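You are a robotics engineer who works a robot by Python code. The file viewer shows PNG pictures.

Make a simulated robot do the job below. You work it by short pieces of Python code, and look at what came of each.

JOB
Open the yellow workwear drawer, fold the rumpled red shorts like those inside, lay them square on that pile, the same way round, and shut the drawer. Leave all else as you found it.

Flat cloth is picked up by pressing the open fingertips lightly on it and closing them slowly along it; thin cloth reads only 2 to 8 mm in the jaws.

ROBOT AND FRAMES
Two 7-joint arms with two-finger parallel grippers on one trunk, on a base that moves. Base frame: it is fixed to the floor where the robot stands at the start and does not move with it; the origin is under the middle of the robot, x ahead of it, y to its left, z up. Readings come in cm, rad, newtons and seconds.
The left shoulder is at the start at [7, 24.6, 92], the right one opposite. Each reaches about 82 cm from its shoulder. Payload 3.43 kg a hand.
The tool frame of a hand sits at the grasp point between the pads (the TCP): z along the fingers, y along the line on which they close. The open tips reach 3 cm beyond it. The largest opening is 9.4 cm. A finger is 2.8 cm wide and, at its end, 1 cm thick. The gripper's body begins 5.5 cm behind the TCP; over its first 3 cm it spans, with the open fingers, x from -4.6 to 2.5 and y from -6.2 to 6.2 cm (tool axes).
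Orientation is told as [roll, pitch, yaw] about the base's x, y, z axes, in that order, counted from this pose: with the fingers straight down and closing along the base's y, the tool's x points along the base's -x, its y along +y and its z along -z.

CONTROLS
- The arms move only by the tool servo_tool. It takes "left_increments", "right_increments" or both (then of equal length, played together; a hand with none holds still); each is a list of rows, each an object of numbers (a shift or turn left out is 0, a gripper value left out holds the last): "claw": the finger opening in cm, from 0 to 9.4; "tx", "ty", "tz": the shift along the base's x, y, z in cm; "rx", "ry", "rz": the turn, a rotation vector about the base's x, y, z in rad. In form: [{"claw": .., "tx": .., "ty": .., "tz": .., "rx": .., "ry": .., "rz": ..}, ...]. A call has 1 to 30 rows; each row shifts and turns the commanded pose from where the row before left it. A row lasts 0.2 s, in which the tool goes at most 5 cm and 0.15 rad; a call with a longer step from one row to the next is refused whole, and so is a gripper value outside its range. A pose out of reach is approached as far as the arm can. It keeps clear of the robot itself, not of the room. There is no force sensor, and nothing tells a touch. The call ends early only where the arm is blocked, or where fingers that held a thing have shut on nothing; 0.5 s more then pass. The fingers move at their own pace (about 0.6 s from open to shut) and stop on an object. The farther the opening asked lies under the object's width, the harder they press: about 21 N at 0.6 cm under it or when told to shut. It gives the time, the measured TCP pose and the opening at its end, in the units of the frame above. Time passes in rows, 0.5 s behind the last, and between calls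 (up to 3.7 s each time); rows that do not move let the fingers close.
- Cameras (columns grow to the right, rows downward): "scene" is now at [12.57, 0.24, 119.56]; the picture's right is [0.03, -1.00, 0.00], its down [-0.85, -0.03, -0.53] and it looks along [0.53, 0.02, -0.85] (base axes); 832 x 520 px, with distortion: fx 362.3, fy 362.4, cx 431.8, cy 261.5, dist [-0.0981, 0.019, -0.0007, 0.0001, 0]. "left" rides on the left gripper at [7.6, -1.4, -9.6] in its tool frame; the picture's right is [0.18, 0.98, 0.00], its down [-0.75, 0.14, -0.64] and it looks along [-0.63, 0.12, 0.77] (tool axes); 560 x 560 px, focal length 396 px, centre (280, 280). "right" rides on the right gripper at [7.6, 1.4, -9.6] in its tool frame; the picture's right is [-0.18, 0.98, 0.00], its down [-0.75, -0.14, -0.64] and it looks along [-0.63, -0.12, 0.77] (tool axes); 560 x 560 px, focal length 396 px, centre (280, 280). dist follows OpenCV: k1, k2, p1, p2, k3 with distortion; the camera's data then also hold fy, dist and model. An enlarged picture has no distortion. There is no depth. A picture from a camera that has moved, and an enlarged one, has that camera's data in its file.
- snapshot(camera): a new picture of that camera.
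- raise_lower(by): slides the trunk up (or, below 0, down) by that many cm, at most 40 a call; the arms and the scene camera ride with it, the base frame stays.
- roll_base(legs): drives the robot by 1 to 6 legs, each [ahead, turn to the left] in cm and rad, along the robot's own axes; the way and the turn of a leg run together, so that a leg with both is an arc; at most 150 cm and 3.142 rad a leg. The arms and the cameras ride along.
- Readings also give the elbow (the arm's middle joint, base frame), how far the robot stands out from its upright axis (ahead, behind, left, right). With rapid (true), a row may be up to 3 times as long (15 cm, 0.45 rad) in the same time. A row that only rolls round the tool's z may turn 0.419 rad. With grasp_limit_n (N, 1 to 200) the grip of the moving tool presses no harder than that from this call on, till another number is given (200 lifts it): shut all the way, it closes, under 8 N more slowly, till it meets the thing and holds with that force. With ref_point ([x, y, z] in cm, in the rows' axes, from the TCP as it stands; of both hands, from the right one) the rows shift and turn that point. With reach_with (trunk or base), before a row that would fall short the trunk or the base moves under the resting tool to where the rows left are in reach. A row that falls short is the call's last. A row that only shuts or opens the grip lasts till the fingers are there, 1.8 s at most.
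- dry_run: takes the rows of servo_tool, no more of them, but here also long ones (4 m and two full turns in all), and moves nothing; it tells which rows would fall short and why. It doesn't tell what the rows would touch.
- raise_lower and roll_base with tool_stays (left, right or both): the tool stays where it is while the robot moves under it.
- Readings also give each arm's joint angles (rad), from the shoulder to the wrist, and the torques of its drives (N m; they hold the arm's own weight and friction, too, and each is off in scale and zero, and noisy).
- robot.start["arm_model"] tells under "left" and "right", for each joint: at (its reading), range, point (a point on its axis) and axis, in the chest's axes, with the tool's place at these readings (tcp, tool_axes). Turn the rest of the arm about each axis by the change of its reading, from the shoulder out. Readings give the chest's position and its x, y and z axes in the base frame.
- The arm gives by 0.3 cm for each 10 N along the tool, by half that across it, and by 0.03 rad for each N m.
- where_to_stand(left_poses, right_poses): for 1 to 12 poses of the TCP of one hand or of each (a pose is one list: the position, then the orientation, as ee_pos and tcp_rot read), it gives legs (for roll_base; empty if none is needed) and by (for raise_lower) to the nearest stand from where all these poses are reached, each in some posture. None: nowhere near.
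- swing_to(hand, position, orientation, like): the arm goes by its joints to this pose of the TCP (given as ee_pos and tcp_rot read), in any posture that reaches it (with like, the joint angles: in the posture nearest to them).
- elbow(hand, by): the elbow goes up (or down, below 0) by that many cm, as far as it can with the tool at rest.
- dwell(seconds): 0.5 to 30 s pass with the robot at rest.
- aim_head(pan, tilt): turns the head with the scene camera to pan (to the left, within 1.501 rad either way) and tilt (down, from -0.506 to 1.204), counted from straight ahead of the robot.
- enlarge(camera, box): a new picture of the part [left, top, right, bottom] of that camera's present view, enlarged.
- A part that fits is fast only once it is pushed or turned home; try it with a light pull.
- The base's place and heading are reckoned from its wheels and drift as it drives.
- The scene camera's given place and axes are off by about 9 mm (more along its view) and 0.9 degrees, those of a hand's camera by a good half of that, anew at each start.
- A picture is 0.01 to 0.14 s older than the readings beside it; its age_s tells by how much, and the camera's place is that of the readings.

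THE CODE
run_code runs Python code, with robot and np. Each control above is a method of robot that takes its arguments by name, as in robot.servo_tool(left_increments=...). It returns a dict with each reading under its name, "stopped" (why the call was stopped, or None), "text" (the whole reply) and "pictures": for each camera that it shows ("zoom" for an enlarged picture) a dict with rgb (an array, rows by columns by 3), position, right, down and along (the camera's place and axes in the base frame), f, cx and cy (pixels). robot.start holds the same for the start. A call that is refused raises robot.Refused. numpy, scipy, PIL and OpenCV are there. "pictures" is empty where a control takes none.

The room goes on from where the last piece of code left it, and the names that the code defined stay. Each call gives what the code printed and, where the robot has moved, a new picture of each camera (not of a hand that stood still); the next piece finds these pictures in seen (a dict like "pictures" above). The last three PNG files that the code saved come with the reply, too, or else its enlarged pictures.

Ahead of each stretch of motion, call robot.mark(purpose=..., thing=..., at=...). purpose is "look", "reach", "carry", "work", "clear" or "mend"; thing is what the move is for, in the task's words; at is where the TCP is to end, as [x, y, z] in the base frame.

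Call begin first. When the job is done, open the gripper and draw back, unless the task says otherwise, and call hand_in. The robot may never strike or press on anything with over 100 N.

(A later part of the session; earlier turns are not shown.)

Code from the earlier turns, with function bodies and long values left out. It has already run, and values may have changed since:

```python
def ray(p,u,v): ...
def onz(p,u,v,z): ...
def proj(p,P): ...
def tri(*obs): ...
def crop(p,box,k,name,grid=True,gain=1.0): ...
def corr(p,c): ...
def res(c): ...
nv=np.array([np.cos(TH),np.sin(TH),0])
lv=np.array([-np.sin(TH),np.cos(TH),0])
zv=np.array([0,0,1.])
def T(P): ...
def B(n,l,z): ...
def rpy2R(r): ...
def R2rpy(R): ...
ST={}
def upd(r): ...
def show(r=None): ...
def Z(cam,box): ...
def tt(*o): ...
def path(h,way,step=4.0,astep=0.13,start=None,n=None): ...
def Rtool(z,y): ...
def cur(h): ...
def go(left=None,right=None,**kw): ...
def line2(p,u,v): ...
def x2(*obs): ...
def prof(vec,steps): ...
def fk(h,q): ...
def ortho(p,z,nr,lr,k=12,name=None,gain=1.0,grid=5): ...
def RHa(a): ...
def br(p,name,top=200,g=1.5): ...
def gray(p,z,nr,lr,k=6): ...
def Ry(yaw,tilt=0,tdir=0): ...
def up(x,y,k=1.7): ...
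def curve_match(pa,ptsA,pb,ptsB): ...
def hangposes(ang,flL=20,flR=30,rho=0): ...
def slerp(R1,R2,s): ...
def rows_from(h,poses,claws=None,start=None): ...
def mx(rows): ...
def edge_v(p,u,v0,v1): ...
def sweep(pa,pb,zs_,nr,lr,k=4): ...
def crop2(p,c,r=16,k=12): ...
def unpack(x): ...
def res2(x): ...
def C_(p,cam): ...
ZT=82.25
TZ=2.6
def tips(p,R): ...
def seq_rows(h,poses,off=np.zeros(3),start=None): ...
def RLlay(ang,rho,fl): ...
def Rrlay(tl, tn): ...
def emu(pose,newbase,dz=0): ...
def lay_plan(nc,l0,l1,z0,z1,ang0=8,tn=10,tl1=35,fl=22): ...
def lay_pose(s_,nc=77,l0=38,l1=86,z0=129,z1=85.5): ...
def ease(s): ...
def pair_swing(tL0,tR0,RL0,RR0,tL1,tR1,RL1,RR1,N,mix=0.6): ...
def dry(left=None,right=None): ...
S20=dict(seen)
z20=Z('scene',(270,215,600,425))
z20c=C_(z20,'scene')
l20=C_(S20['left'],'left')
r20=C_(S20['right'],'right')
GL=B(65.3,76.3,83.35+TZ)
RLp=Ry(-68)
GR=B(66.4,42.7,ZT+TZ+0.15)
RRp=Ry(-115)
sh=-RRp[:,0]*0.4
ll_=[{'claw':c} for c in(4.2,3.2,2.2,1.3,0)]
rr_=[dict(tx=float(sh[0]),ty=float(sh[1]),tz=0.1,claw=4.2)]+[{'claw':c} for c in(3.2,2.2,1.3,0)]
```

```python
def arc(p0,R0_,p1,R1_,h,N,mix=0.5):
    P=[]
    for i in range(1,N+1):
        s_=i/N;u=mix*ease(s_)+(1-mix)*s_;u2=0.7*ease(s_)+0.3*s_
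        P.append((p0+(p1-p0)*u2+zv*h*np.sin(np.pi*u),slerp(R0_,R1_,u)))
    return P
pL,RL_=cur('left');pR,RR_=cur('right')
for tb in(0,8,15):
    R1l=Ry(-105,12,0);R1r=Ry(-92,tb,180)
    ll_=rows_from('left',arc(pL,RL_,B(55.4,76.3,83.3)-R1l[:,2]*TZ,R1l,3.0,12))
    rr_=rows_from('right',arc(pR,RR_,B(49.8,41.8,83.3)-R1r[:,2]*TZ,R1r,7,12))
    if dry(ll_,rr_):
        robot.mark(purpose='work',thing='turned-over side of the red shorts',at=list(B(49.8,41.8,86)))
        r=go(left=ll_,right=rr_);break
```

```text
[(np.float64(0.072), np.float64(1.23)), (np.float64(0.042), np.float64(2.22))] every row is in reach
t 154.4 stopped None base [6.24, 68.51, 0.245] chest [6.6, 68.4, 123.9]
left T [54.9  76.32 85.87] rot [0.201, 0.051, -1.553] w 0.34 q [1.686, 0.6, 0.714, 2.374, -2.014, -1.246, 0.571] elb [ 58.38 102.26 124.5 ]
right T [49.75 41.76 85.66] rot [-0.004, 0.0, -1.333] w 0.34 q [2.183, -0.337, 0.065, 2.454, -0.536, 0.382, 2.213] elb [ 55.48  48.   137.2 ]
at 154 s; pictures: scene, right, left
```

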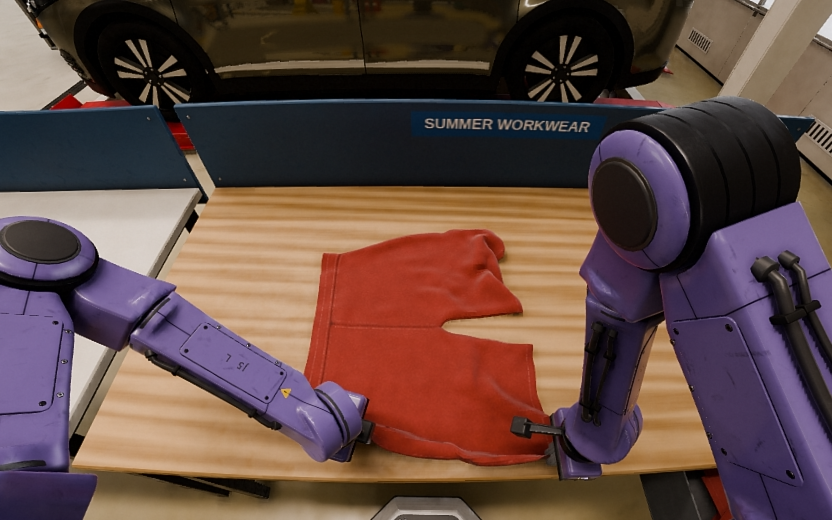

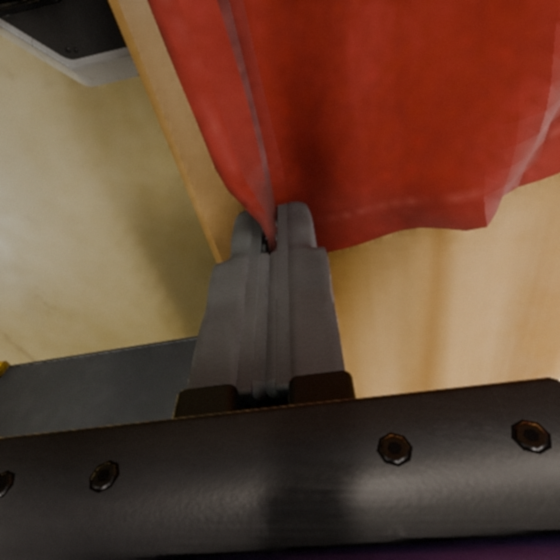

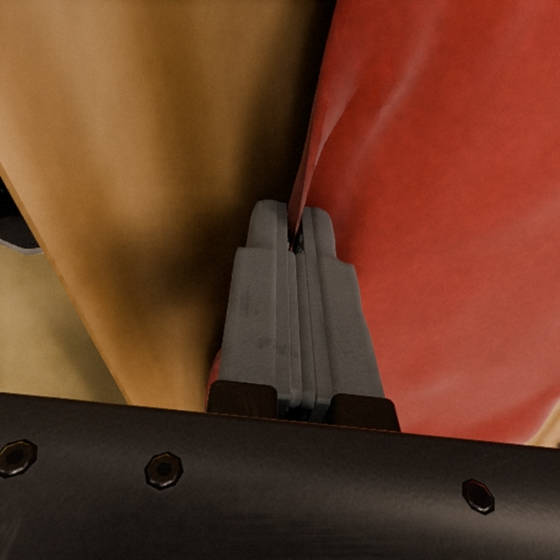

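```python
pL,RL_=cur('left');pR,RR_=cur('right')
ll_=path('left',[(pL,None,3.5),(pL-nv*3+zv*0.2,None,None),(pL-nv*3+zv*5+lv*2,None,None),(B(76,93,99),Ry(-90),5)],n=[2,2,2,9])
rr_=path('right',[(pR,None,3.5),(pR-nv*1.6-lv*1.0+zv*0.1,Ry(-92,8,180),None),(pR+nv*1-lv*4+zv*4,Ry(-92,14,180),None),(B(76,36,99),Ry(-90),5)],n=[2,2,2,9])
if dry(ll_,rr_):
    robot.mark(purpose='clear',thing='red shorts',at=list(B(76,36,99)))
    r=go(left=ll_,right=rr_)
    z21=Z('scene',(260,215,620,480));ortho(C_(z21,'scene'),ZT+0.5,(43,110),(28,95),k=14,name='b.png',gain=1.2)
```

```text
[(np.float64(0.037), np.float64(3.26)), (np.float64(0.068), np.float64(3.0))] left hand would fall short: row 6 (row 6: joint 4 at its end (1 is at the shoulder); short by 2.5 cm and 0.0 rad; another posture of the arm reaches the last pose; with reach_with the robot looks for a place from which the rows are in reach)
at 154 s; pictures: scene
```

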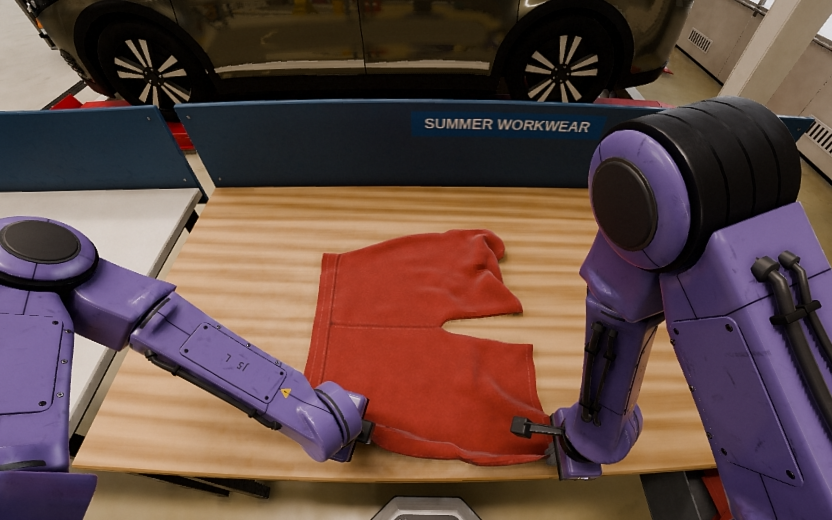

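```python
ll_=path('left',[(pL,None,3.5),(pL-nv*2.5+zv*0.2,Ry(-103,4,0),None),(pL-nv*1.5+zv*4.5,Ry(-100,10,180),None),(B(76,93,99),Ry(-90),5)],n=[2,2,2,9])
if dry(ll_,rr_):
    robot.mark(purpose='clear',thing='red shorts',at=list(B(76,36,99)))
    r=go(left=ll_,right=rr_)
    z21=Z('scene',(260,215,620,480));ortho(C_(z21,'scene'),ZT+0.5,(43,110),(28,95),k=14,name='b.png',gain=1.2)
```

```text
[(np.float64(0.125), np.float64(3.26)), (np.float64(0.068), np.float64(3.0))] every row is in reach
t 162.9 stopped None base [6.24, 68.51, 0.245] chest [6.61, 68.39, 124.07]
left T [76.06 93.09 98.98] rot [-0.005, 0.005, -1.292] w 5.03 q [2.025, 0.991, 0.834, 1.782, -0.99, -1.414, -0.464] elb [ 50.39 110.76 130.  ]
right T [76.05 36.06 99.04] rot [0.0, -0.004, -1.299] w 5.03 q [2.344, 0.325, 0.206, 1.716, -0.358, -0.853, 2.131] elb [ 52.61  29.79 141.3 ]
at 163 s; pictures: scene, right, left, b.png
```

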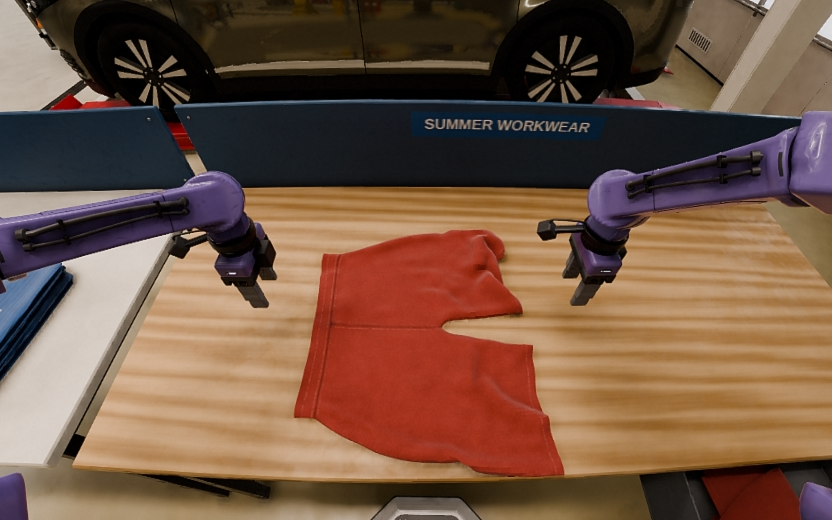

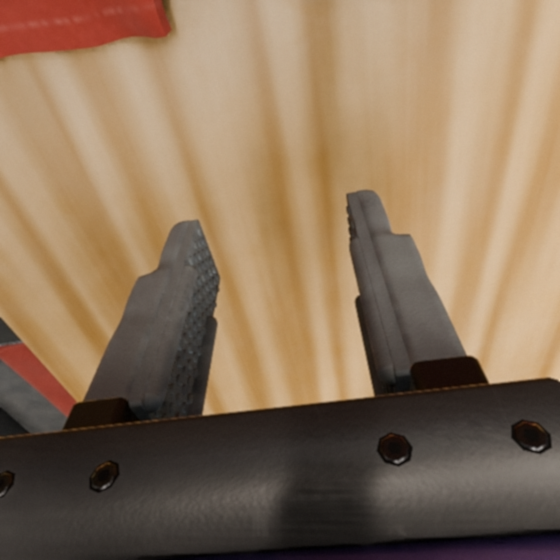

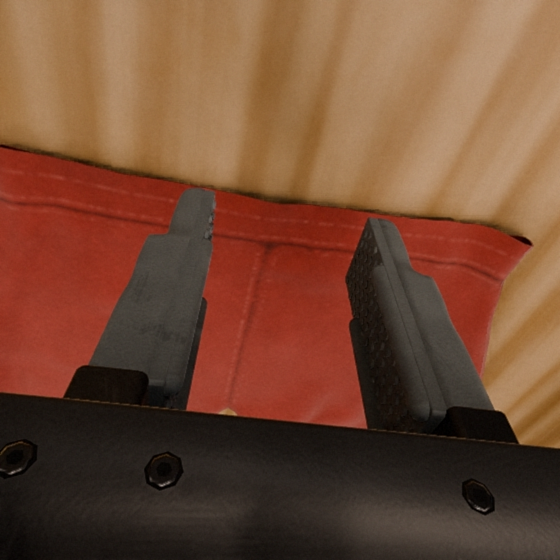

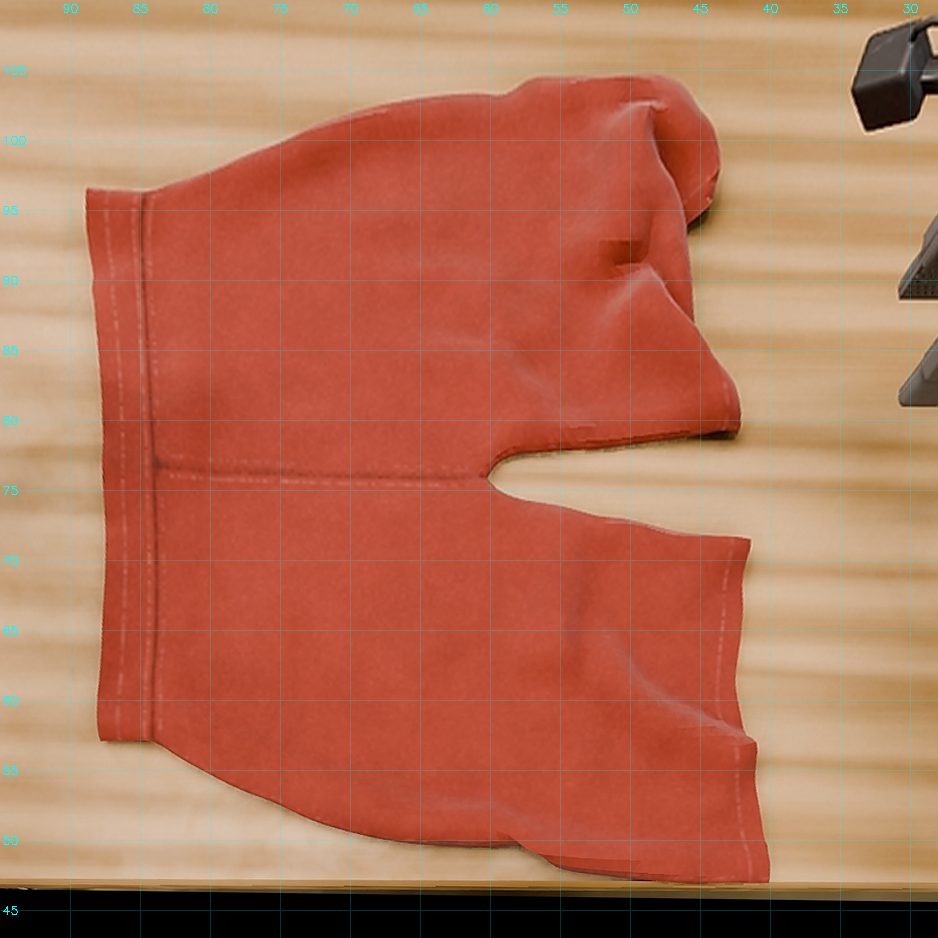

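```python
robot.mark(purpose='reach',thing='far corners of the red shorts',at=list(B(97,43,86)))
show(robot.roll_base(legs=[[11,0]]))
ll_=path('left',[(B(95,87,93),Ry(-90),5)],n=[8])
rr_=path('right',[(B(91,38,97),Ry(0),5),(B(96,41,93),Ry(85),5)],n=[11,11])
if dry(ll_,rr_): r=go(left=ll_,right=rr_)
```

```text
t 164.9 stopped None base [17.27, 71.14, 0.239] chest [17.22, 71.05, 124.08]
left T [86.96 92.74 99.02] rot [-0.002, 0.007, -1.29] w 5.03 q [2.025, 0.99, 0.834, 1.784, -0.993, -1.412, -0.461] elb [ 61.32 110.47 130.1 ]
right T [87.03 35.8  99.09] rot [0.002, -0.004, -1.297] w 5.03 q [2.344, 0.323, 0.206, 1.719, -0.36, -0.85, 2.131] elb [ 63.74  29.45 141.3 ]
[(np.float64(0.001), np.float64(1.45)), (np.float64(0.143), np.float64(0.64))] every row is in reach
t 169.8 stopped None base [17.27, 71.14, 0.239] chest [17.31, 71.05, 124.04]
left T [95.02 86.94 92.95] rot [0.002, -0.002, -1.292] w 5.03 q [1.759, 0.623, 0.908, 1.344, -0.913, -1.269, -0.588] elb [ 69.08 102.25 126.9 ]
right T [96.02 41.   92.96] rot [-0.003, 0.005, 1.759] w 5.03 q [1.721, 0.454, 0.916, 1.185, -0.836, -1.29, -0.559] elb [ 68.86  27.37 126.3 ]
at 170 s; pictures: scene, right, left
```

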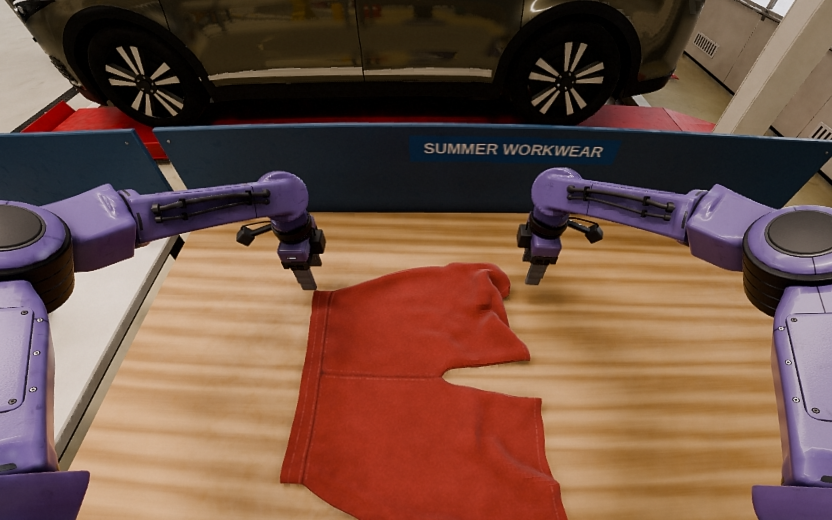

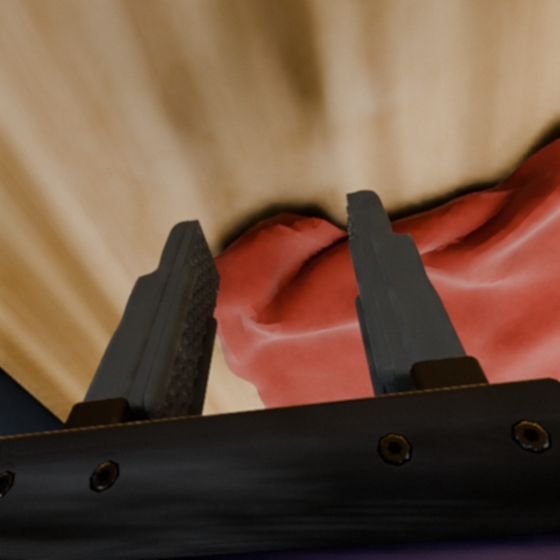

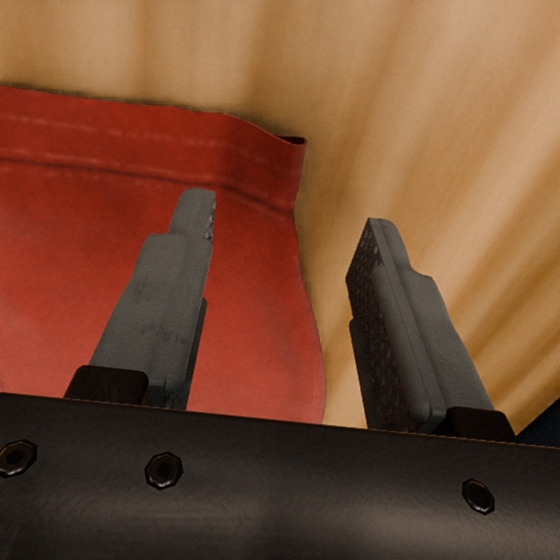

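```python
S22=dict(seen)
z22r=Z('right',(195,160,435,400));br(z22r,'a.png',190,1.4)
z22=Z('scene',(440,250,550,330));br(z22,'b.png',190,1.4)
z22w=Z('scene',(250,245,630,520));ortho(C_(z22w,'scene'),ZT+0.5,(50,110),(28,95),k=14,name='c.png',gain=1.2);
```

```text
at 170 s; pictures: a.png, b.png, c.png
```

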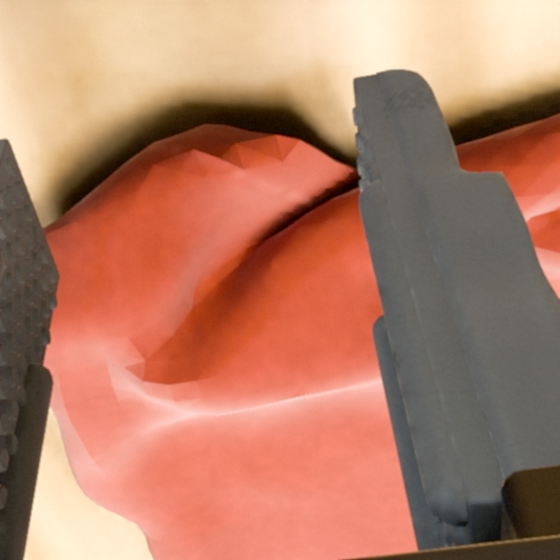

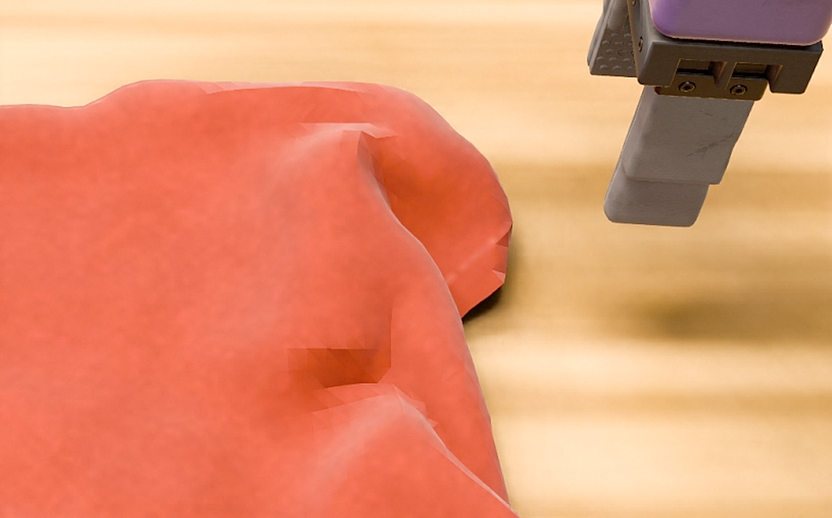

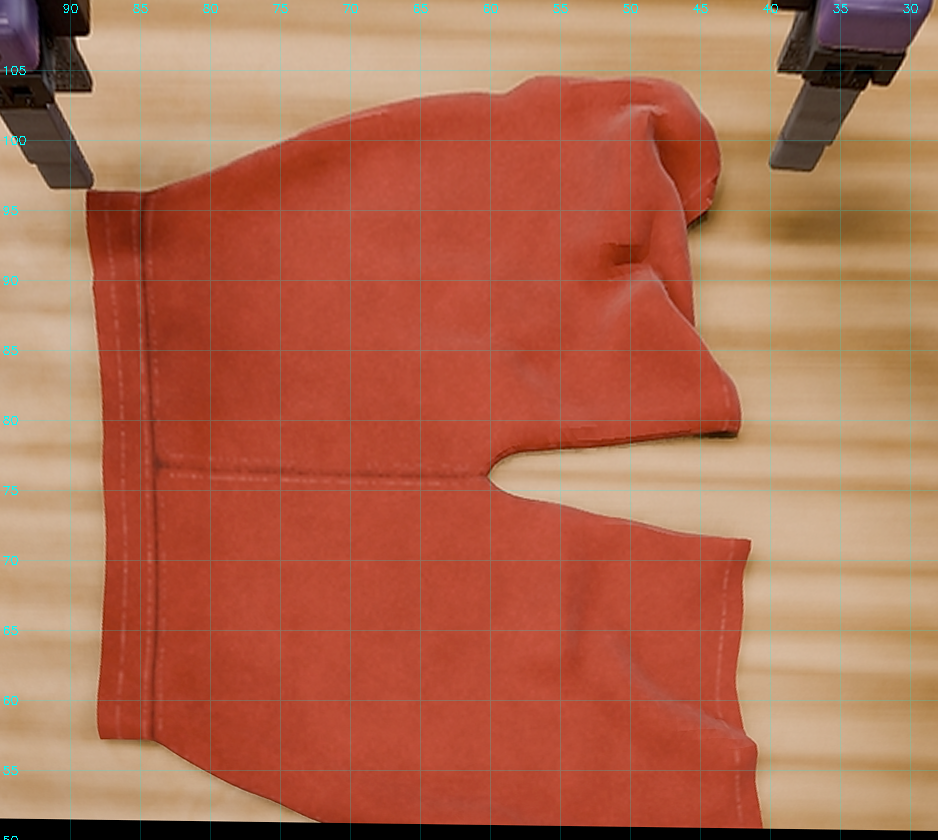

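```python
a_=C_(z22,'scene');b_=C_(z22r,'right');l22=C_(S22['left'],'left');w_=C_(z22w,'scene')
curve_match(b_,[(100,185),(150,143),(205,124),(250,130),(295,139),(345,163)],a_,[(420,100),(465,140),(495,175),(512,225),(505,282),(465,316)])
print(tt((a_,497,238),(b_,222,156)),tt((a_,360,131),(b_,140,378)))
print('waist far',tt((C_(S22['scene'],'scene'),313.5,290.5),(l22,306,141)),T(onz(l22,293,212,82.7)),T(onz(l22,306,141,83.2)))
```

```text
[100 185] [487. 166.] [99.65 44.4  83.86] 0.01
[150 143] [505. 204.] [98.25 43.87 83.41] 0.01
[205 124] [510. 240.] [96.87 43.85 83.16] 0.02
[250 130] [508. 258.] [95.85 44.13 83.48] 0.0
[295 139] [506. 276.] [94.86 44.43 83.84] 0.01
[345 163] [492. 293.] [93.86 45.12 84.27] 0.0
(array([96.6 , 44.47, 83.71]), [0.04, 0.04]) (array([100.06,  49.23,  85.57]), [0.1, 0.1])
waist far (array([95.7 , 88.4 , 84.01]), [0.19, 0.19]) [96.25 83.77 82.7 ] [95.97 87.98 83.2 ]
at 170 s; pictures: none, as the robot has not moved
```

```python
GL=B(95.6,86.1,85.1);RLp=Ry(-90)
GR=B(98.1,44.4,85.1);RRp=Ry(10)
ll_=[{}]*4+path('left',[(GL+zv*1.5,RLp,5),(GL,None,None)],n=[5,2])
rr_=path('right',[(GR+zv*5,Ry(20),4.6),(GR+zv*1.5,RRp,None),(GR,None,None)],n=[8,2,2])
if dry(ll_,rr_):
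    r=go(left=ll_,right=rr_)
```

```text
[(np.float64(0.001), np.float64(1.29)), (np.float64(0.142), np.float64(1.75))] every row is in reach
t 172.8 stopped None base [17.27, 71.14, 0.239] chest [17.2, 71.03, 124.11]
left T [95.61 86.13 85.33] rot [-0.002, 0.0, -1.3] w 5.0 q [1.557, 0.518, 0.937, 1.154, -0.972, -1.161, -0.674] elb [ 70.47  99.46 122.  ]
right T [98.08 44.42 85.4 ] rot [0.007, -0.003, 0.449] w 4.62 q [1.552, 0.183, 0.749, 0.827, -0.63, -1.15, 0.564] elb [ 70.91  34.59 121.4 ]
at 173 s; pictures: scene, right, left
```

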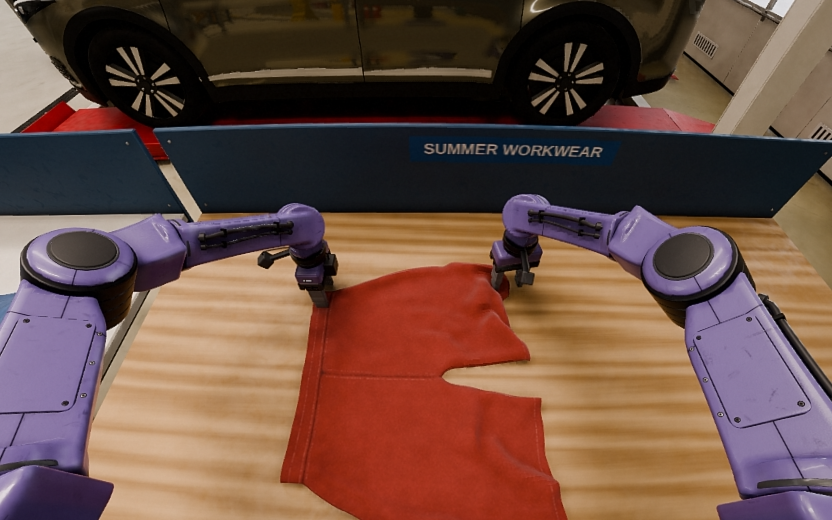

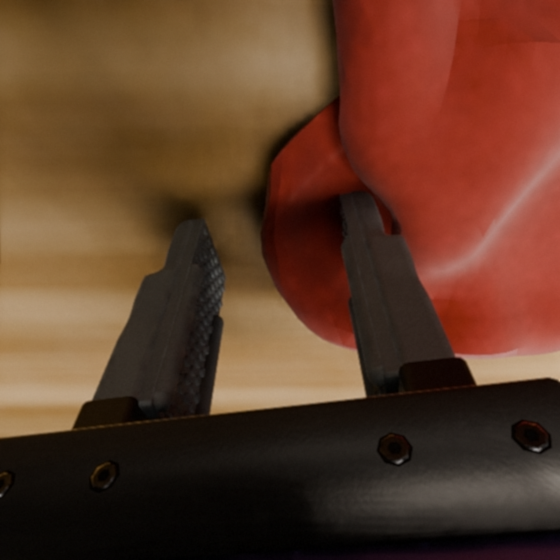

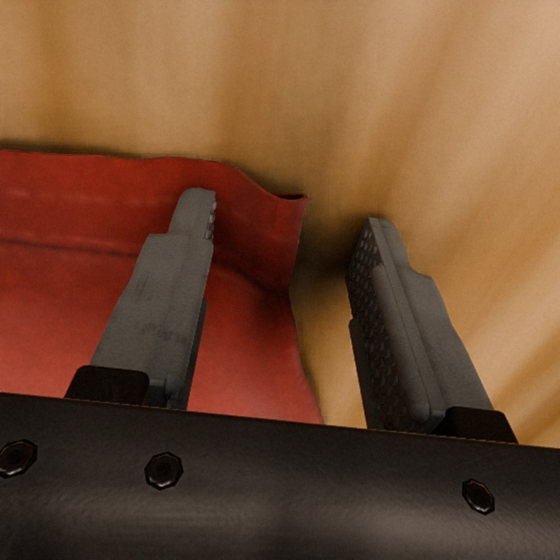

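```python
def closing(vec,cl):
    v=np.array(vec)/len(cl)
    return [dict(tx=float(v[0]),ty=float(v[1]),tz=float(v[2]),claw=c) for c in cl]
ll_=closing(-nv*1.4,(4.2,3.4,2.6,1.8,1.3))+[{'claw':0}]
rr_=closing(-nv*0,(4.0,3.3,2.6,1.8,1.3))+[{'claw':0}]
r=go(left=ll_,right=rr_)
```

```text
t 179.2 stopped None base [17.27, 71.14, 0.239] chest [17.16, 71.05, 124.09]
left T [94.16 86.04 85.35] rot [0.004, 0.002, -1.295] w 0.44 q [1.59, 0.55, 0.906, 1.246, -1.009, -1.127, -0.621] elb [ 70.21 100.37 122.8 ]
right T [98.15 44.47 85.55] rot [0.005, -0.009, 0.447] w 0.65 q [1.557, 0.183, 0.747, 0.831, -0.632, -1.145, 0.565] elb [ 70.91  34.59 121.5 ]
at 179 s; pictures: scene, right, left
```

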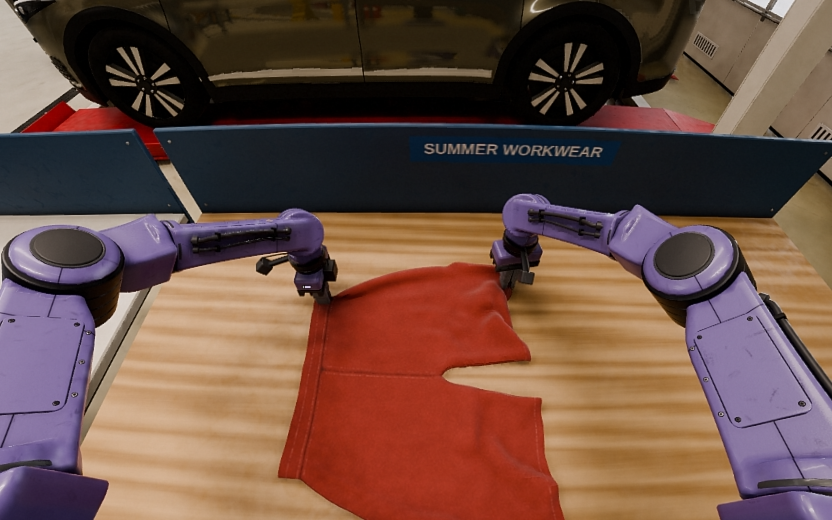

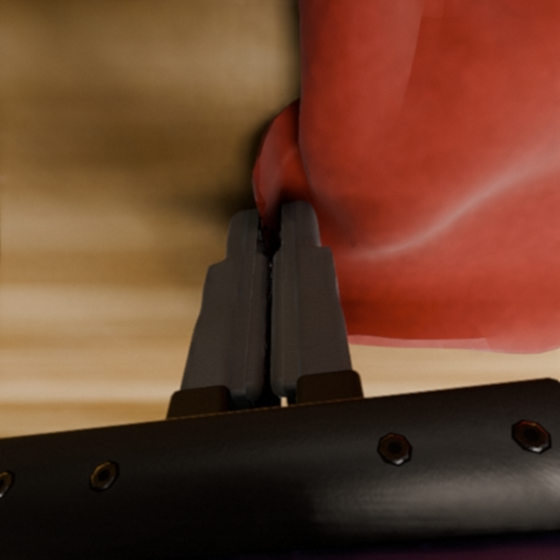

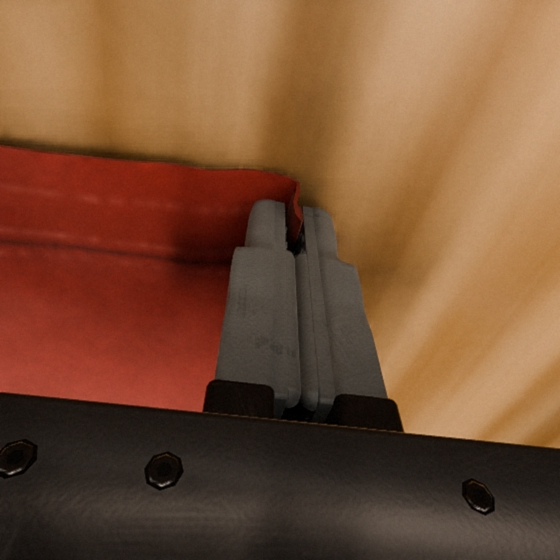

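```python
pL,RL_=cur('left');pR,RR_=cur('right')
N=14;PL=[];PR=[]
for i in range(1,N+1):
    s_=0.5*ease(i/N)+0.5*i/N;a=np.radians(74)*s_
    rl=17.2-0.9*np.sin(a);rr2=22.5+2.2*min(1,s_*2)
    PL.append((B(77+rl*np.cos(a),86.0,85.35+rl*np.sin(a)*0.96),Ry(-90)))
    PR.append((B(75.6+rr2*np.cos(a),44.47-1.8*min(1,s_*1.6),85.5+rr2*np.sin(a)*0.97),Ry(10+75*min(1,s_*1.15))))
ll_=rows_from('left',PL);rr_=rows_from('right',PR)
if dry(ll_,rr_):
    robot.mark(purpose='work',thing='red shorts, lengthwise fold',at=list(PR[-1][0]))
    r=go(left=ll_,right=rr_)
```

```text
[(np.float64(0.004), np.float64(1.92)), (np.float64(0.138), np.float64(2.87))] every row is in reach
t 182.5 stopped None base [17.27, 71.14, 0.239] chest [17.31, 71.06, 124.09]
left T [ 81.52  85.95 100.3 ] rot [-0.005, -0.002, -1.295] w 0.41 q [2.121, 0.944, 0.799, 2.03, -1.016, -1.377, -0.22] elb [ 61.52 109.69 132.1 ]
right T [ 82.24  42.77 108.13] rot [-0.005, 0.004, 1.77] w 0.31 q [2.25, 0.784, 0.873, 1.943, -0.761, -1.491, -0.161] elb [ 59.95  19.4  136.5 ]
at 183 s; pictures: scene, right, left
```

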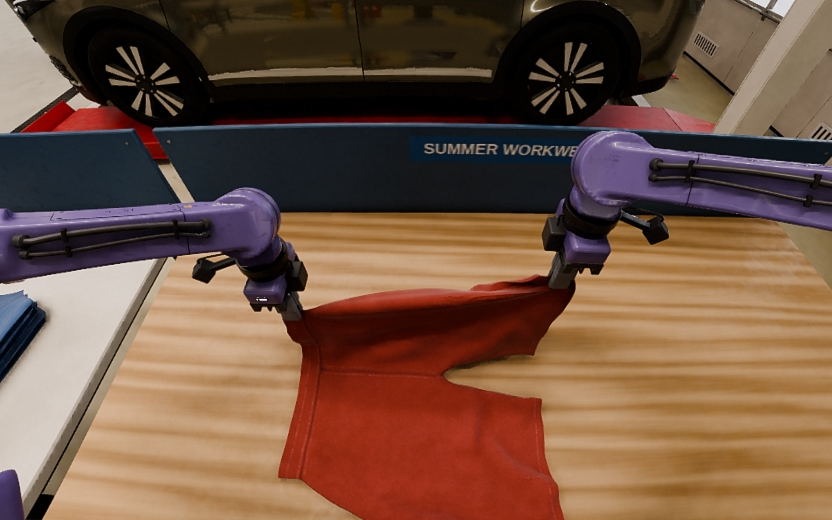

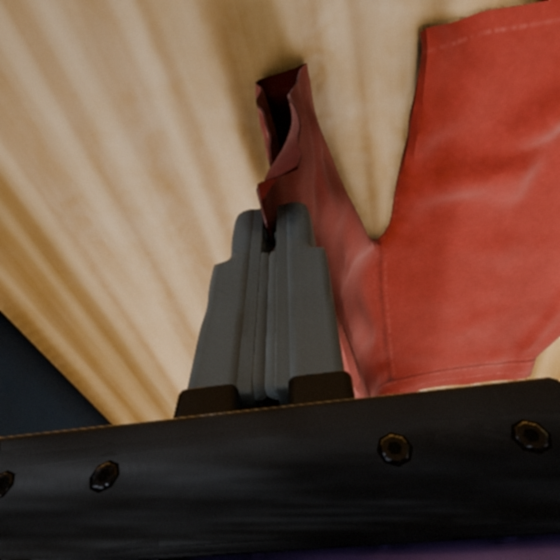

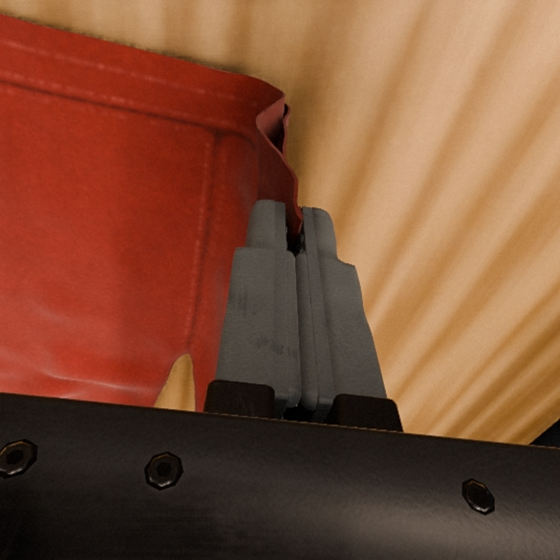

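```python
robot.mark(purpose='work',thing='red shorts, lengthwise fold',at=list(B(50,43,86)))
show(robot.roll_base(legs=[[-12,0]]))
z23=Z('scene',(250,240,630,490));br(z23,'a.png',200,1.3);ortho(C_(z23,'scene'),ZT+0.4,(43,95),(28,98),k=13,name='b.png',gain=1.2);
z23r=Z('right',(180,60,420,300));br(z23r,'c.png',190,1.4)
```

```text
t 184.0 stopped None base [5.29, 67.99, 0.244] chest [5.79, 68.15, 124.08]
left T [ 69.56  86.31 100.11] rot [-0.009, -0.002, -1.295] w 0.41 q [2.121, 0.944, 0.799, 2.03, -1.016, -1.375, -0.22] elb [ 49.35 110.02 132.1 ]
right T [ 70.31  43.09 107.97] rot [0.0, 0.005, 1.77] w 0.31 q [2.25, 0.782, 0.873, 1.943, -0.759, -1.491, -0.161] elb [ 47.78  19.73 136.5 ]
at 185 s; pictures: scene, right, left, a.png, b.png, c.png
```

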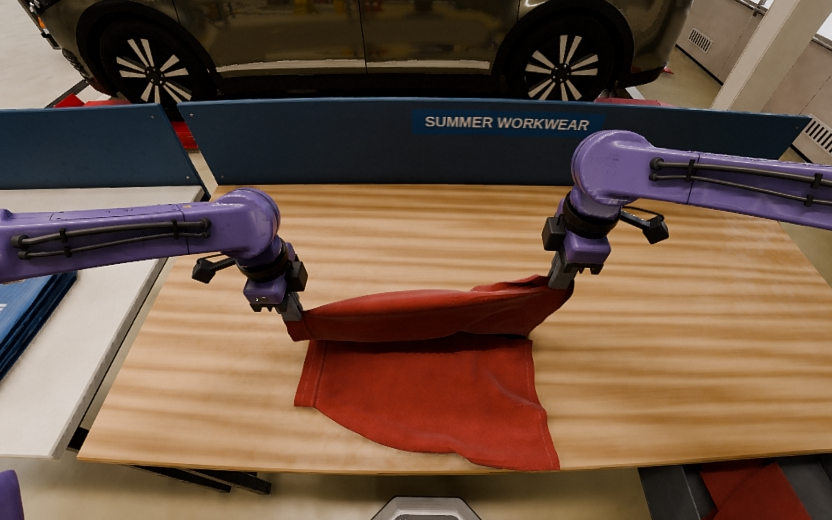

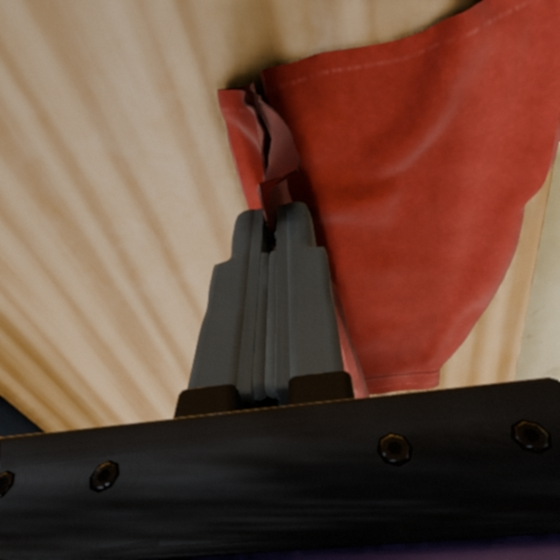

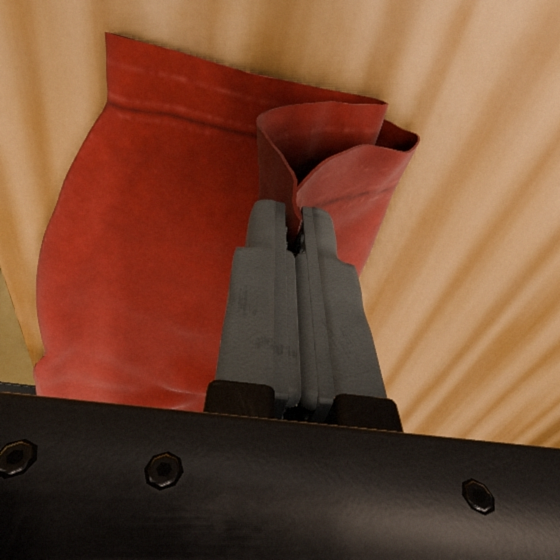

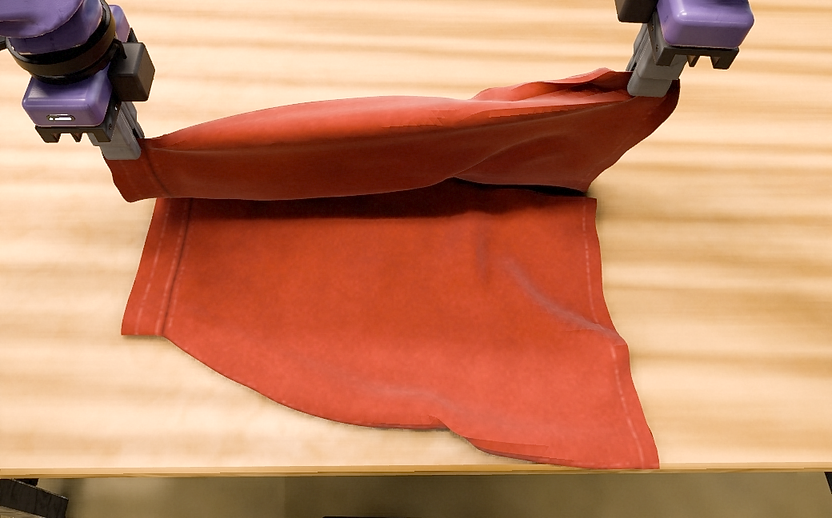

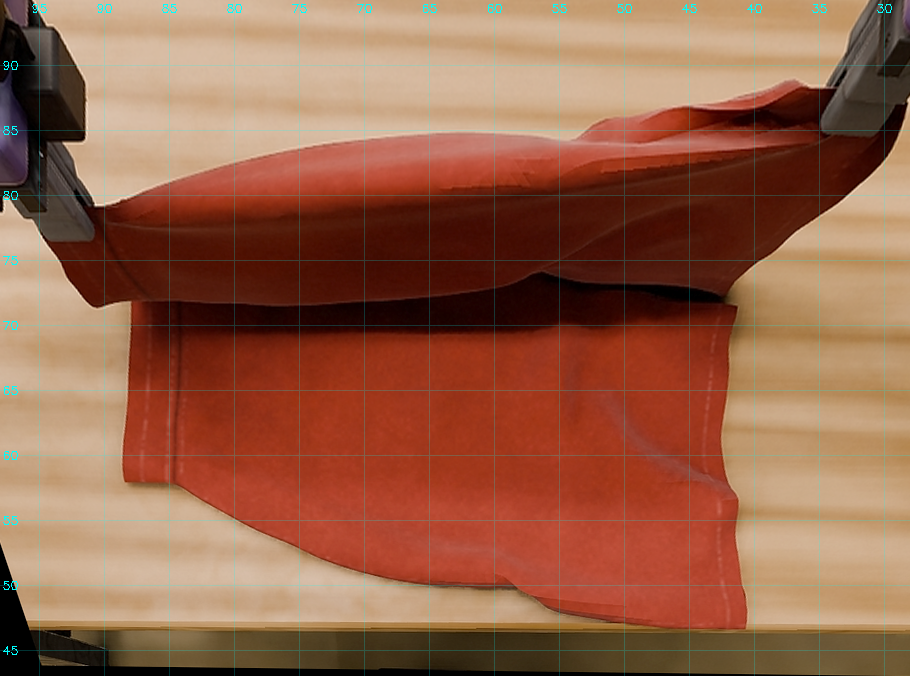

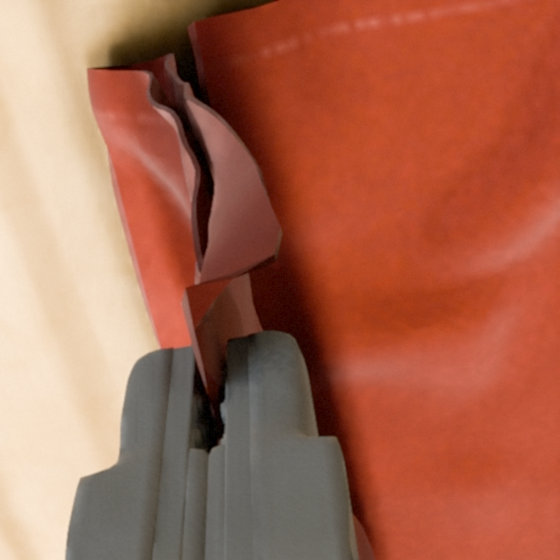

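```python
show(robot.roll_base(legs=[[-8,0]],tool_stays='both'))
pL,RL_=cur('left');pR,RR_=cur('right');tL0,tR0=tips(pL,RL_),tips(pR,RR_)
def descend(t0,R0_,t1,R1_,N):
    P=[]
    for i in range(1,N+1):
        s_=0.5*ease(i/N)+0.5*i/N
        a=s_*np.pi/2
        hz=0.65*np.sin(a)+0.35*s_;vz=0.65*(1-np.cos(a))+0.35*s_
        t=t0+(t1-t0)*np.array([hz,hz,vz]);R=slerp(R0_,R1_,s_)
        P.append((t-R[:,2]*TZ,R))
    return P
for tl in(35,28,20):
    ll_=rows_from('left',descend(tL0,RL_,B(60.3,86.5,84.4),Ry(-90,35,0),14))
    rr_=rows_from('right',descend(tR0,RR_,B(48.4,43.1,84.4),Ry(90,tl,0),14))
    if dry(ll_,rr_):
        r=go(left=ll_,right=rr_);break
z24=Z('scene',(250,240,630,490));br(z24,'a.png',200,1.3);ortho(C_(z24,'scene'),ZT+0.8,(40,90),(28,98),k=13,name='b.png',gain=1.2);
```

```text
t 188.5 stopped None base [-2.64, 65.95, 0.244] chest [-2.25, 66.18, 124.05]
left T [ 69.3   86.33 100.31] rot [-0.007, -0.005, -1.293] w 0.41 q [1.998, 0.766, 0.88, 1.684, -0.888, -1.384, -0.394] elb [ 45.43 106.45 131.6 ]
right T [ 70.07  43.29 108.22] rot [-0.002, 0.0, 1.775] w 0.31 q [2.112, 0.621, 0.927, 1.581, -0.675, -1.529, -0.328] elb [ 43.96  23.82 135.4 ]
[(np.float64(0.056), np.float64(1.71)), (np.float64(0.056), np.float64(3.1))] right hand would fall short: row 9, 10, 11, 12 (row 9: joint 4 at its end (1 is at the shoulder); short by 1.4 cm and 0.035 rad; another posture of the arm reaches the last pose; with reach_with the robot looks for a place from which the rows are in reach)
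[(np.float64(0.056), np.float64(1.71)), (np.float64(0.045), np.float64(3.07))] right hand would fall short: row 10 (row 10: joint 4 at its end (1 is at the shoulder); short by 0.8 cm and 0.017 rad; another posture of the arm reaches the last pose; with reach_with the robot looks for a place from which the rows are in reach)
[(np.float64(0.056), np.float64(1.71)), (np.float64(0.032), np.float64(3.04))] every row is in reach
t 191.9 stopped None base [-2.65, 65.95, 0.244] chest [-2.25, 66.18, 124.05]
left T [58.71 86.35 86.66] rot [0.611, -0.003, -1.3] w 0.41 q [1.676, 1.009, 0.67, 2.244, -2.552, -1.138, 0.611] elb [ 41.49 111.62 123.5 ]
right T [47.53 43.31 87.01] rot [-0.353, -0.007, 1.848] w 0.31 q [1.785, 0.92, 0.55, 2.445, -2.304, -1.19, 0.623] elb [ 40.29  16.75 125.6 ]
at 192 s; pictures: scene, right, left, a.png, b.png
```

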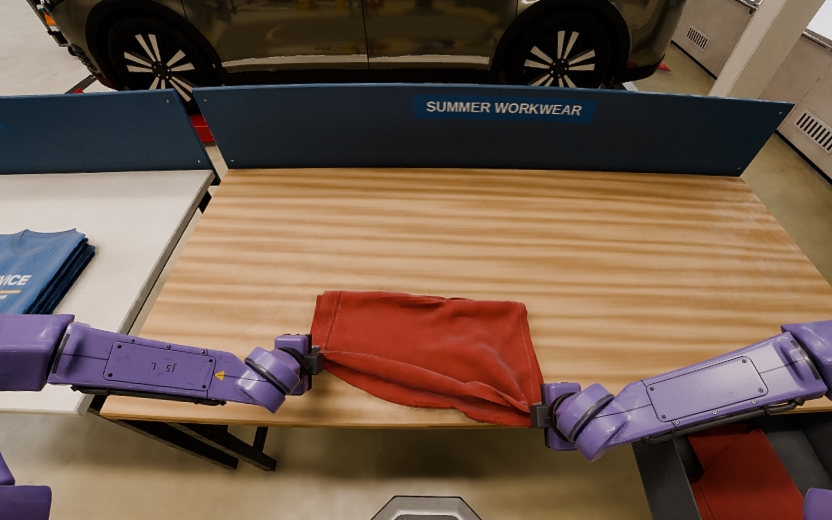

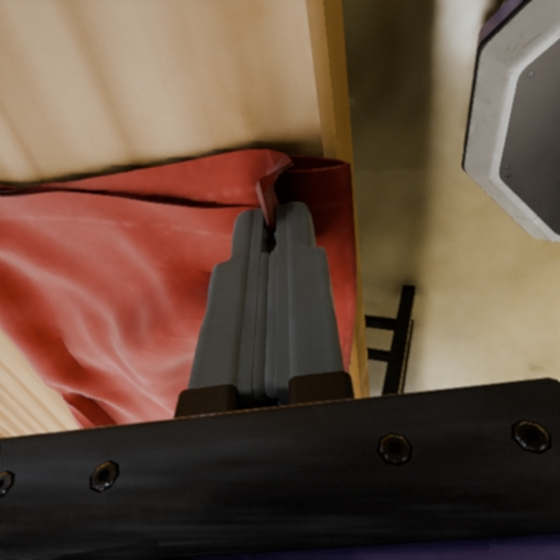

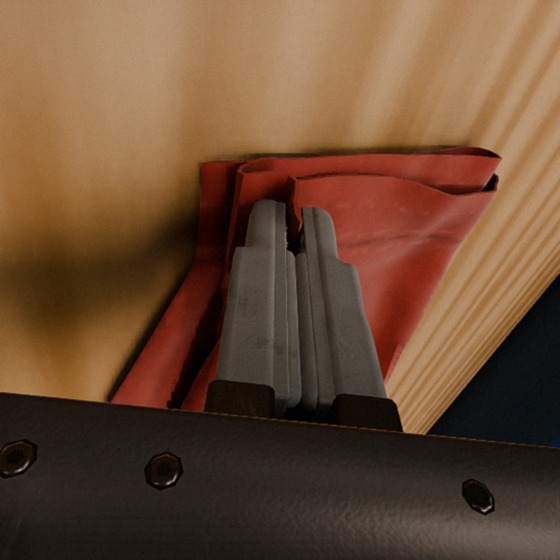

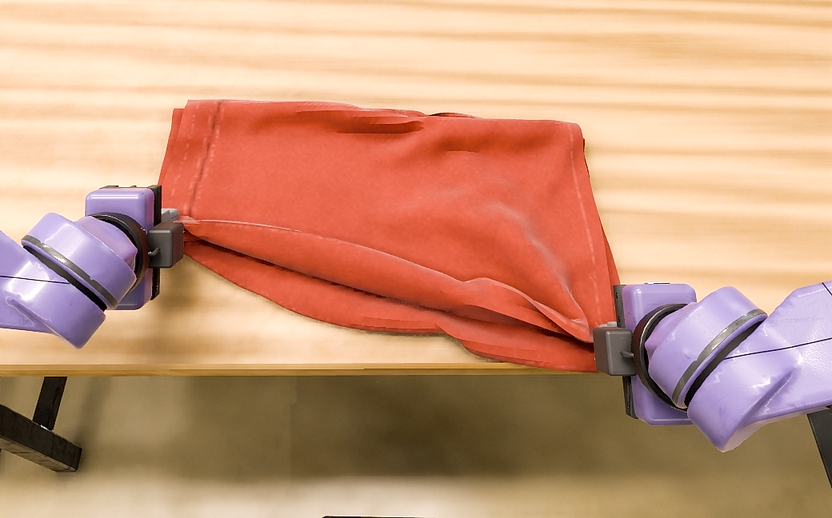

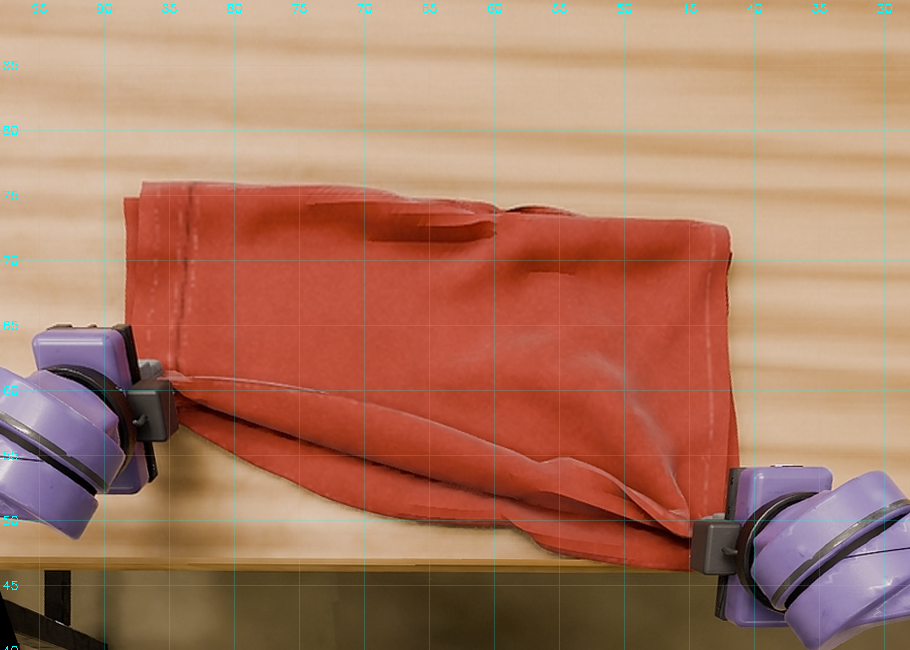

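```python
pL,RL_=cur('left');pR,RR_=cur('right')
a1=pL-zv*0.4-nv*0.3;b1=pR-zv*0.5
ll_=path('left',[(a1,None,None),(a1,None,2.6),(a1-nv*3.2+zv*0.4,Ry(-90,25,0),None),(a1-nv*2+zv*5+lv*4,Ry(-90,8,0),None),(B(62,97,97),Ry(-70),5)],n=[1,2,3,3,4])
rr_=path('right',[(b1,None,None),(b1,None,2.6),(b1-nv*2.4+zv*0.3,Ry(90,8,0),None),(b1-nv*0.5+zv*5-lv*3,Ry(90,5,180),None),(B(56,34,97),Ry(90),5)],n=[1,2,3,3,4])
if dry(ll_,rr_):
    robot.mark(purpose='clear',thing='red shorts',at=list(B(56,34,97)))
    r=go(left=ll_,right=rr_)
    z25=Z('scene',(280,270,580,450));br(z25,'a.png',200,1.3);ortho(C_(z25,'scene'),ZT+0.8,(42,84),(34,95),k=15,name='b.png',gain=1.2)
```

```text
[(np.float64(0.099), np.float64(2.6)), (np.float64(0.076), np.float64(3.07))] every row is in reach
t 196.1 stopped None base [-2.65, 65.95, 0.244] chest [-2.24, 66.19, 123.93]
left T [62.07 97.14 96.88] rot [-0.002, 0.007, -0.946] w 5.03 q [2.236, 1.124, 0.555, 1.946, -1.082, -1.312, -0.169] elb [ 36.99 113.72 130.5 ]
right T [55.91 33.85 96.81] rot [0.007, 0.004, 1.847] w 5.0 q [2.304, 1.079, 0.49, 2.142, -1.147, -1.255, -0.393] elb [ 34.17  14.23 132.  ]
at 196 s; pictures: scene, right, left, a.png, b.png
```

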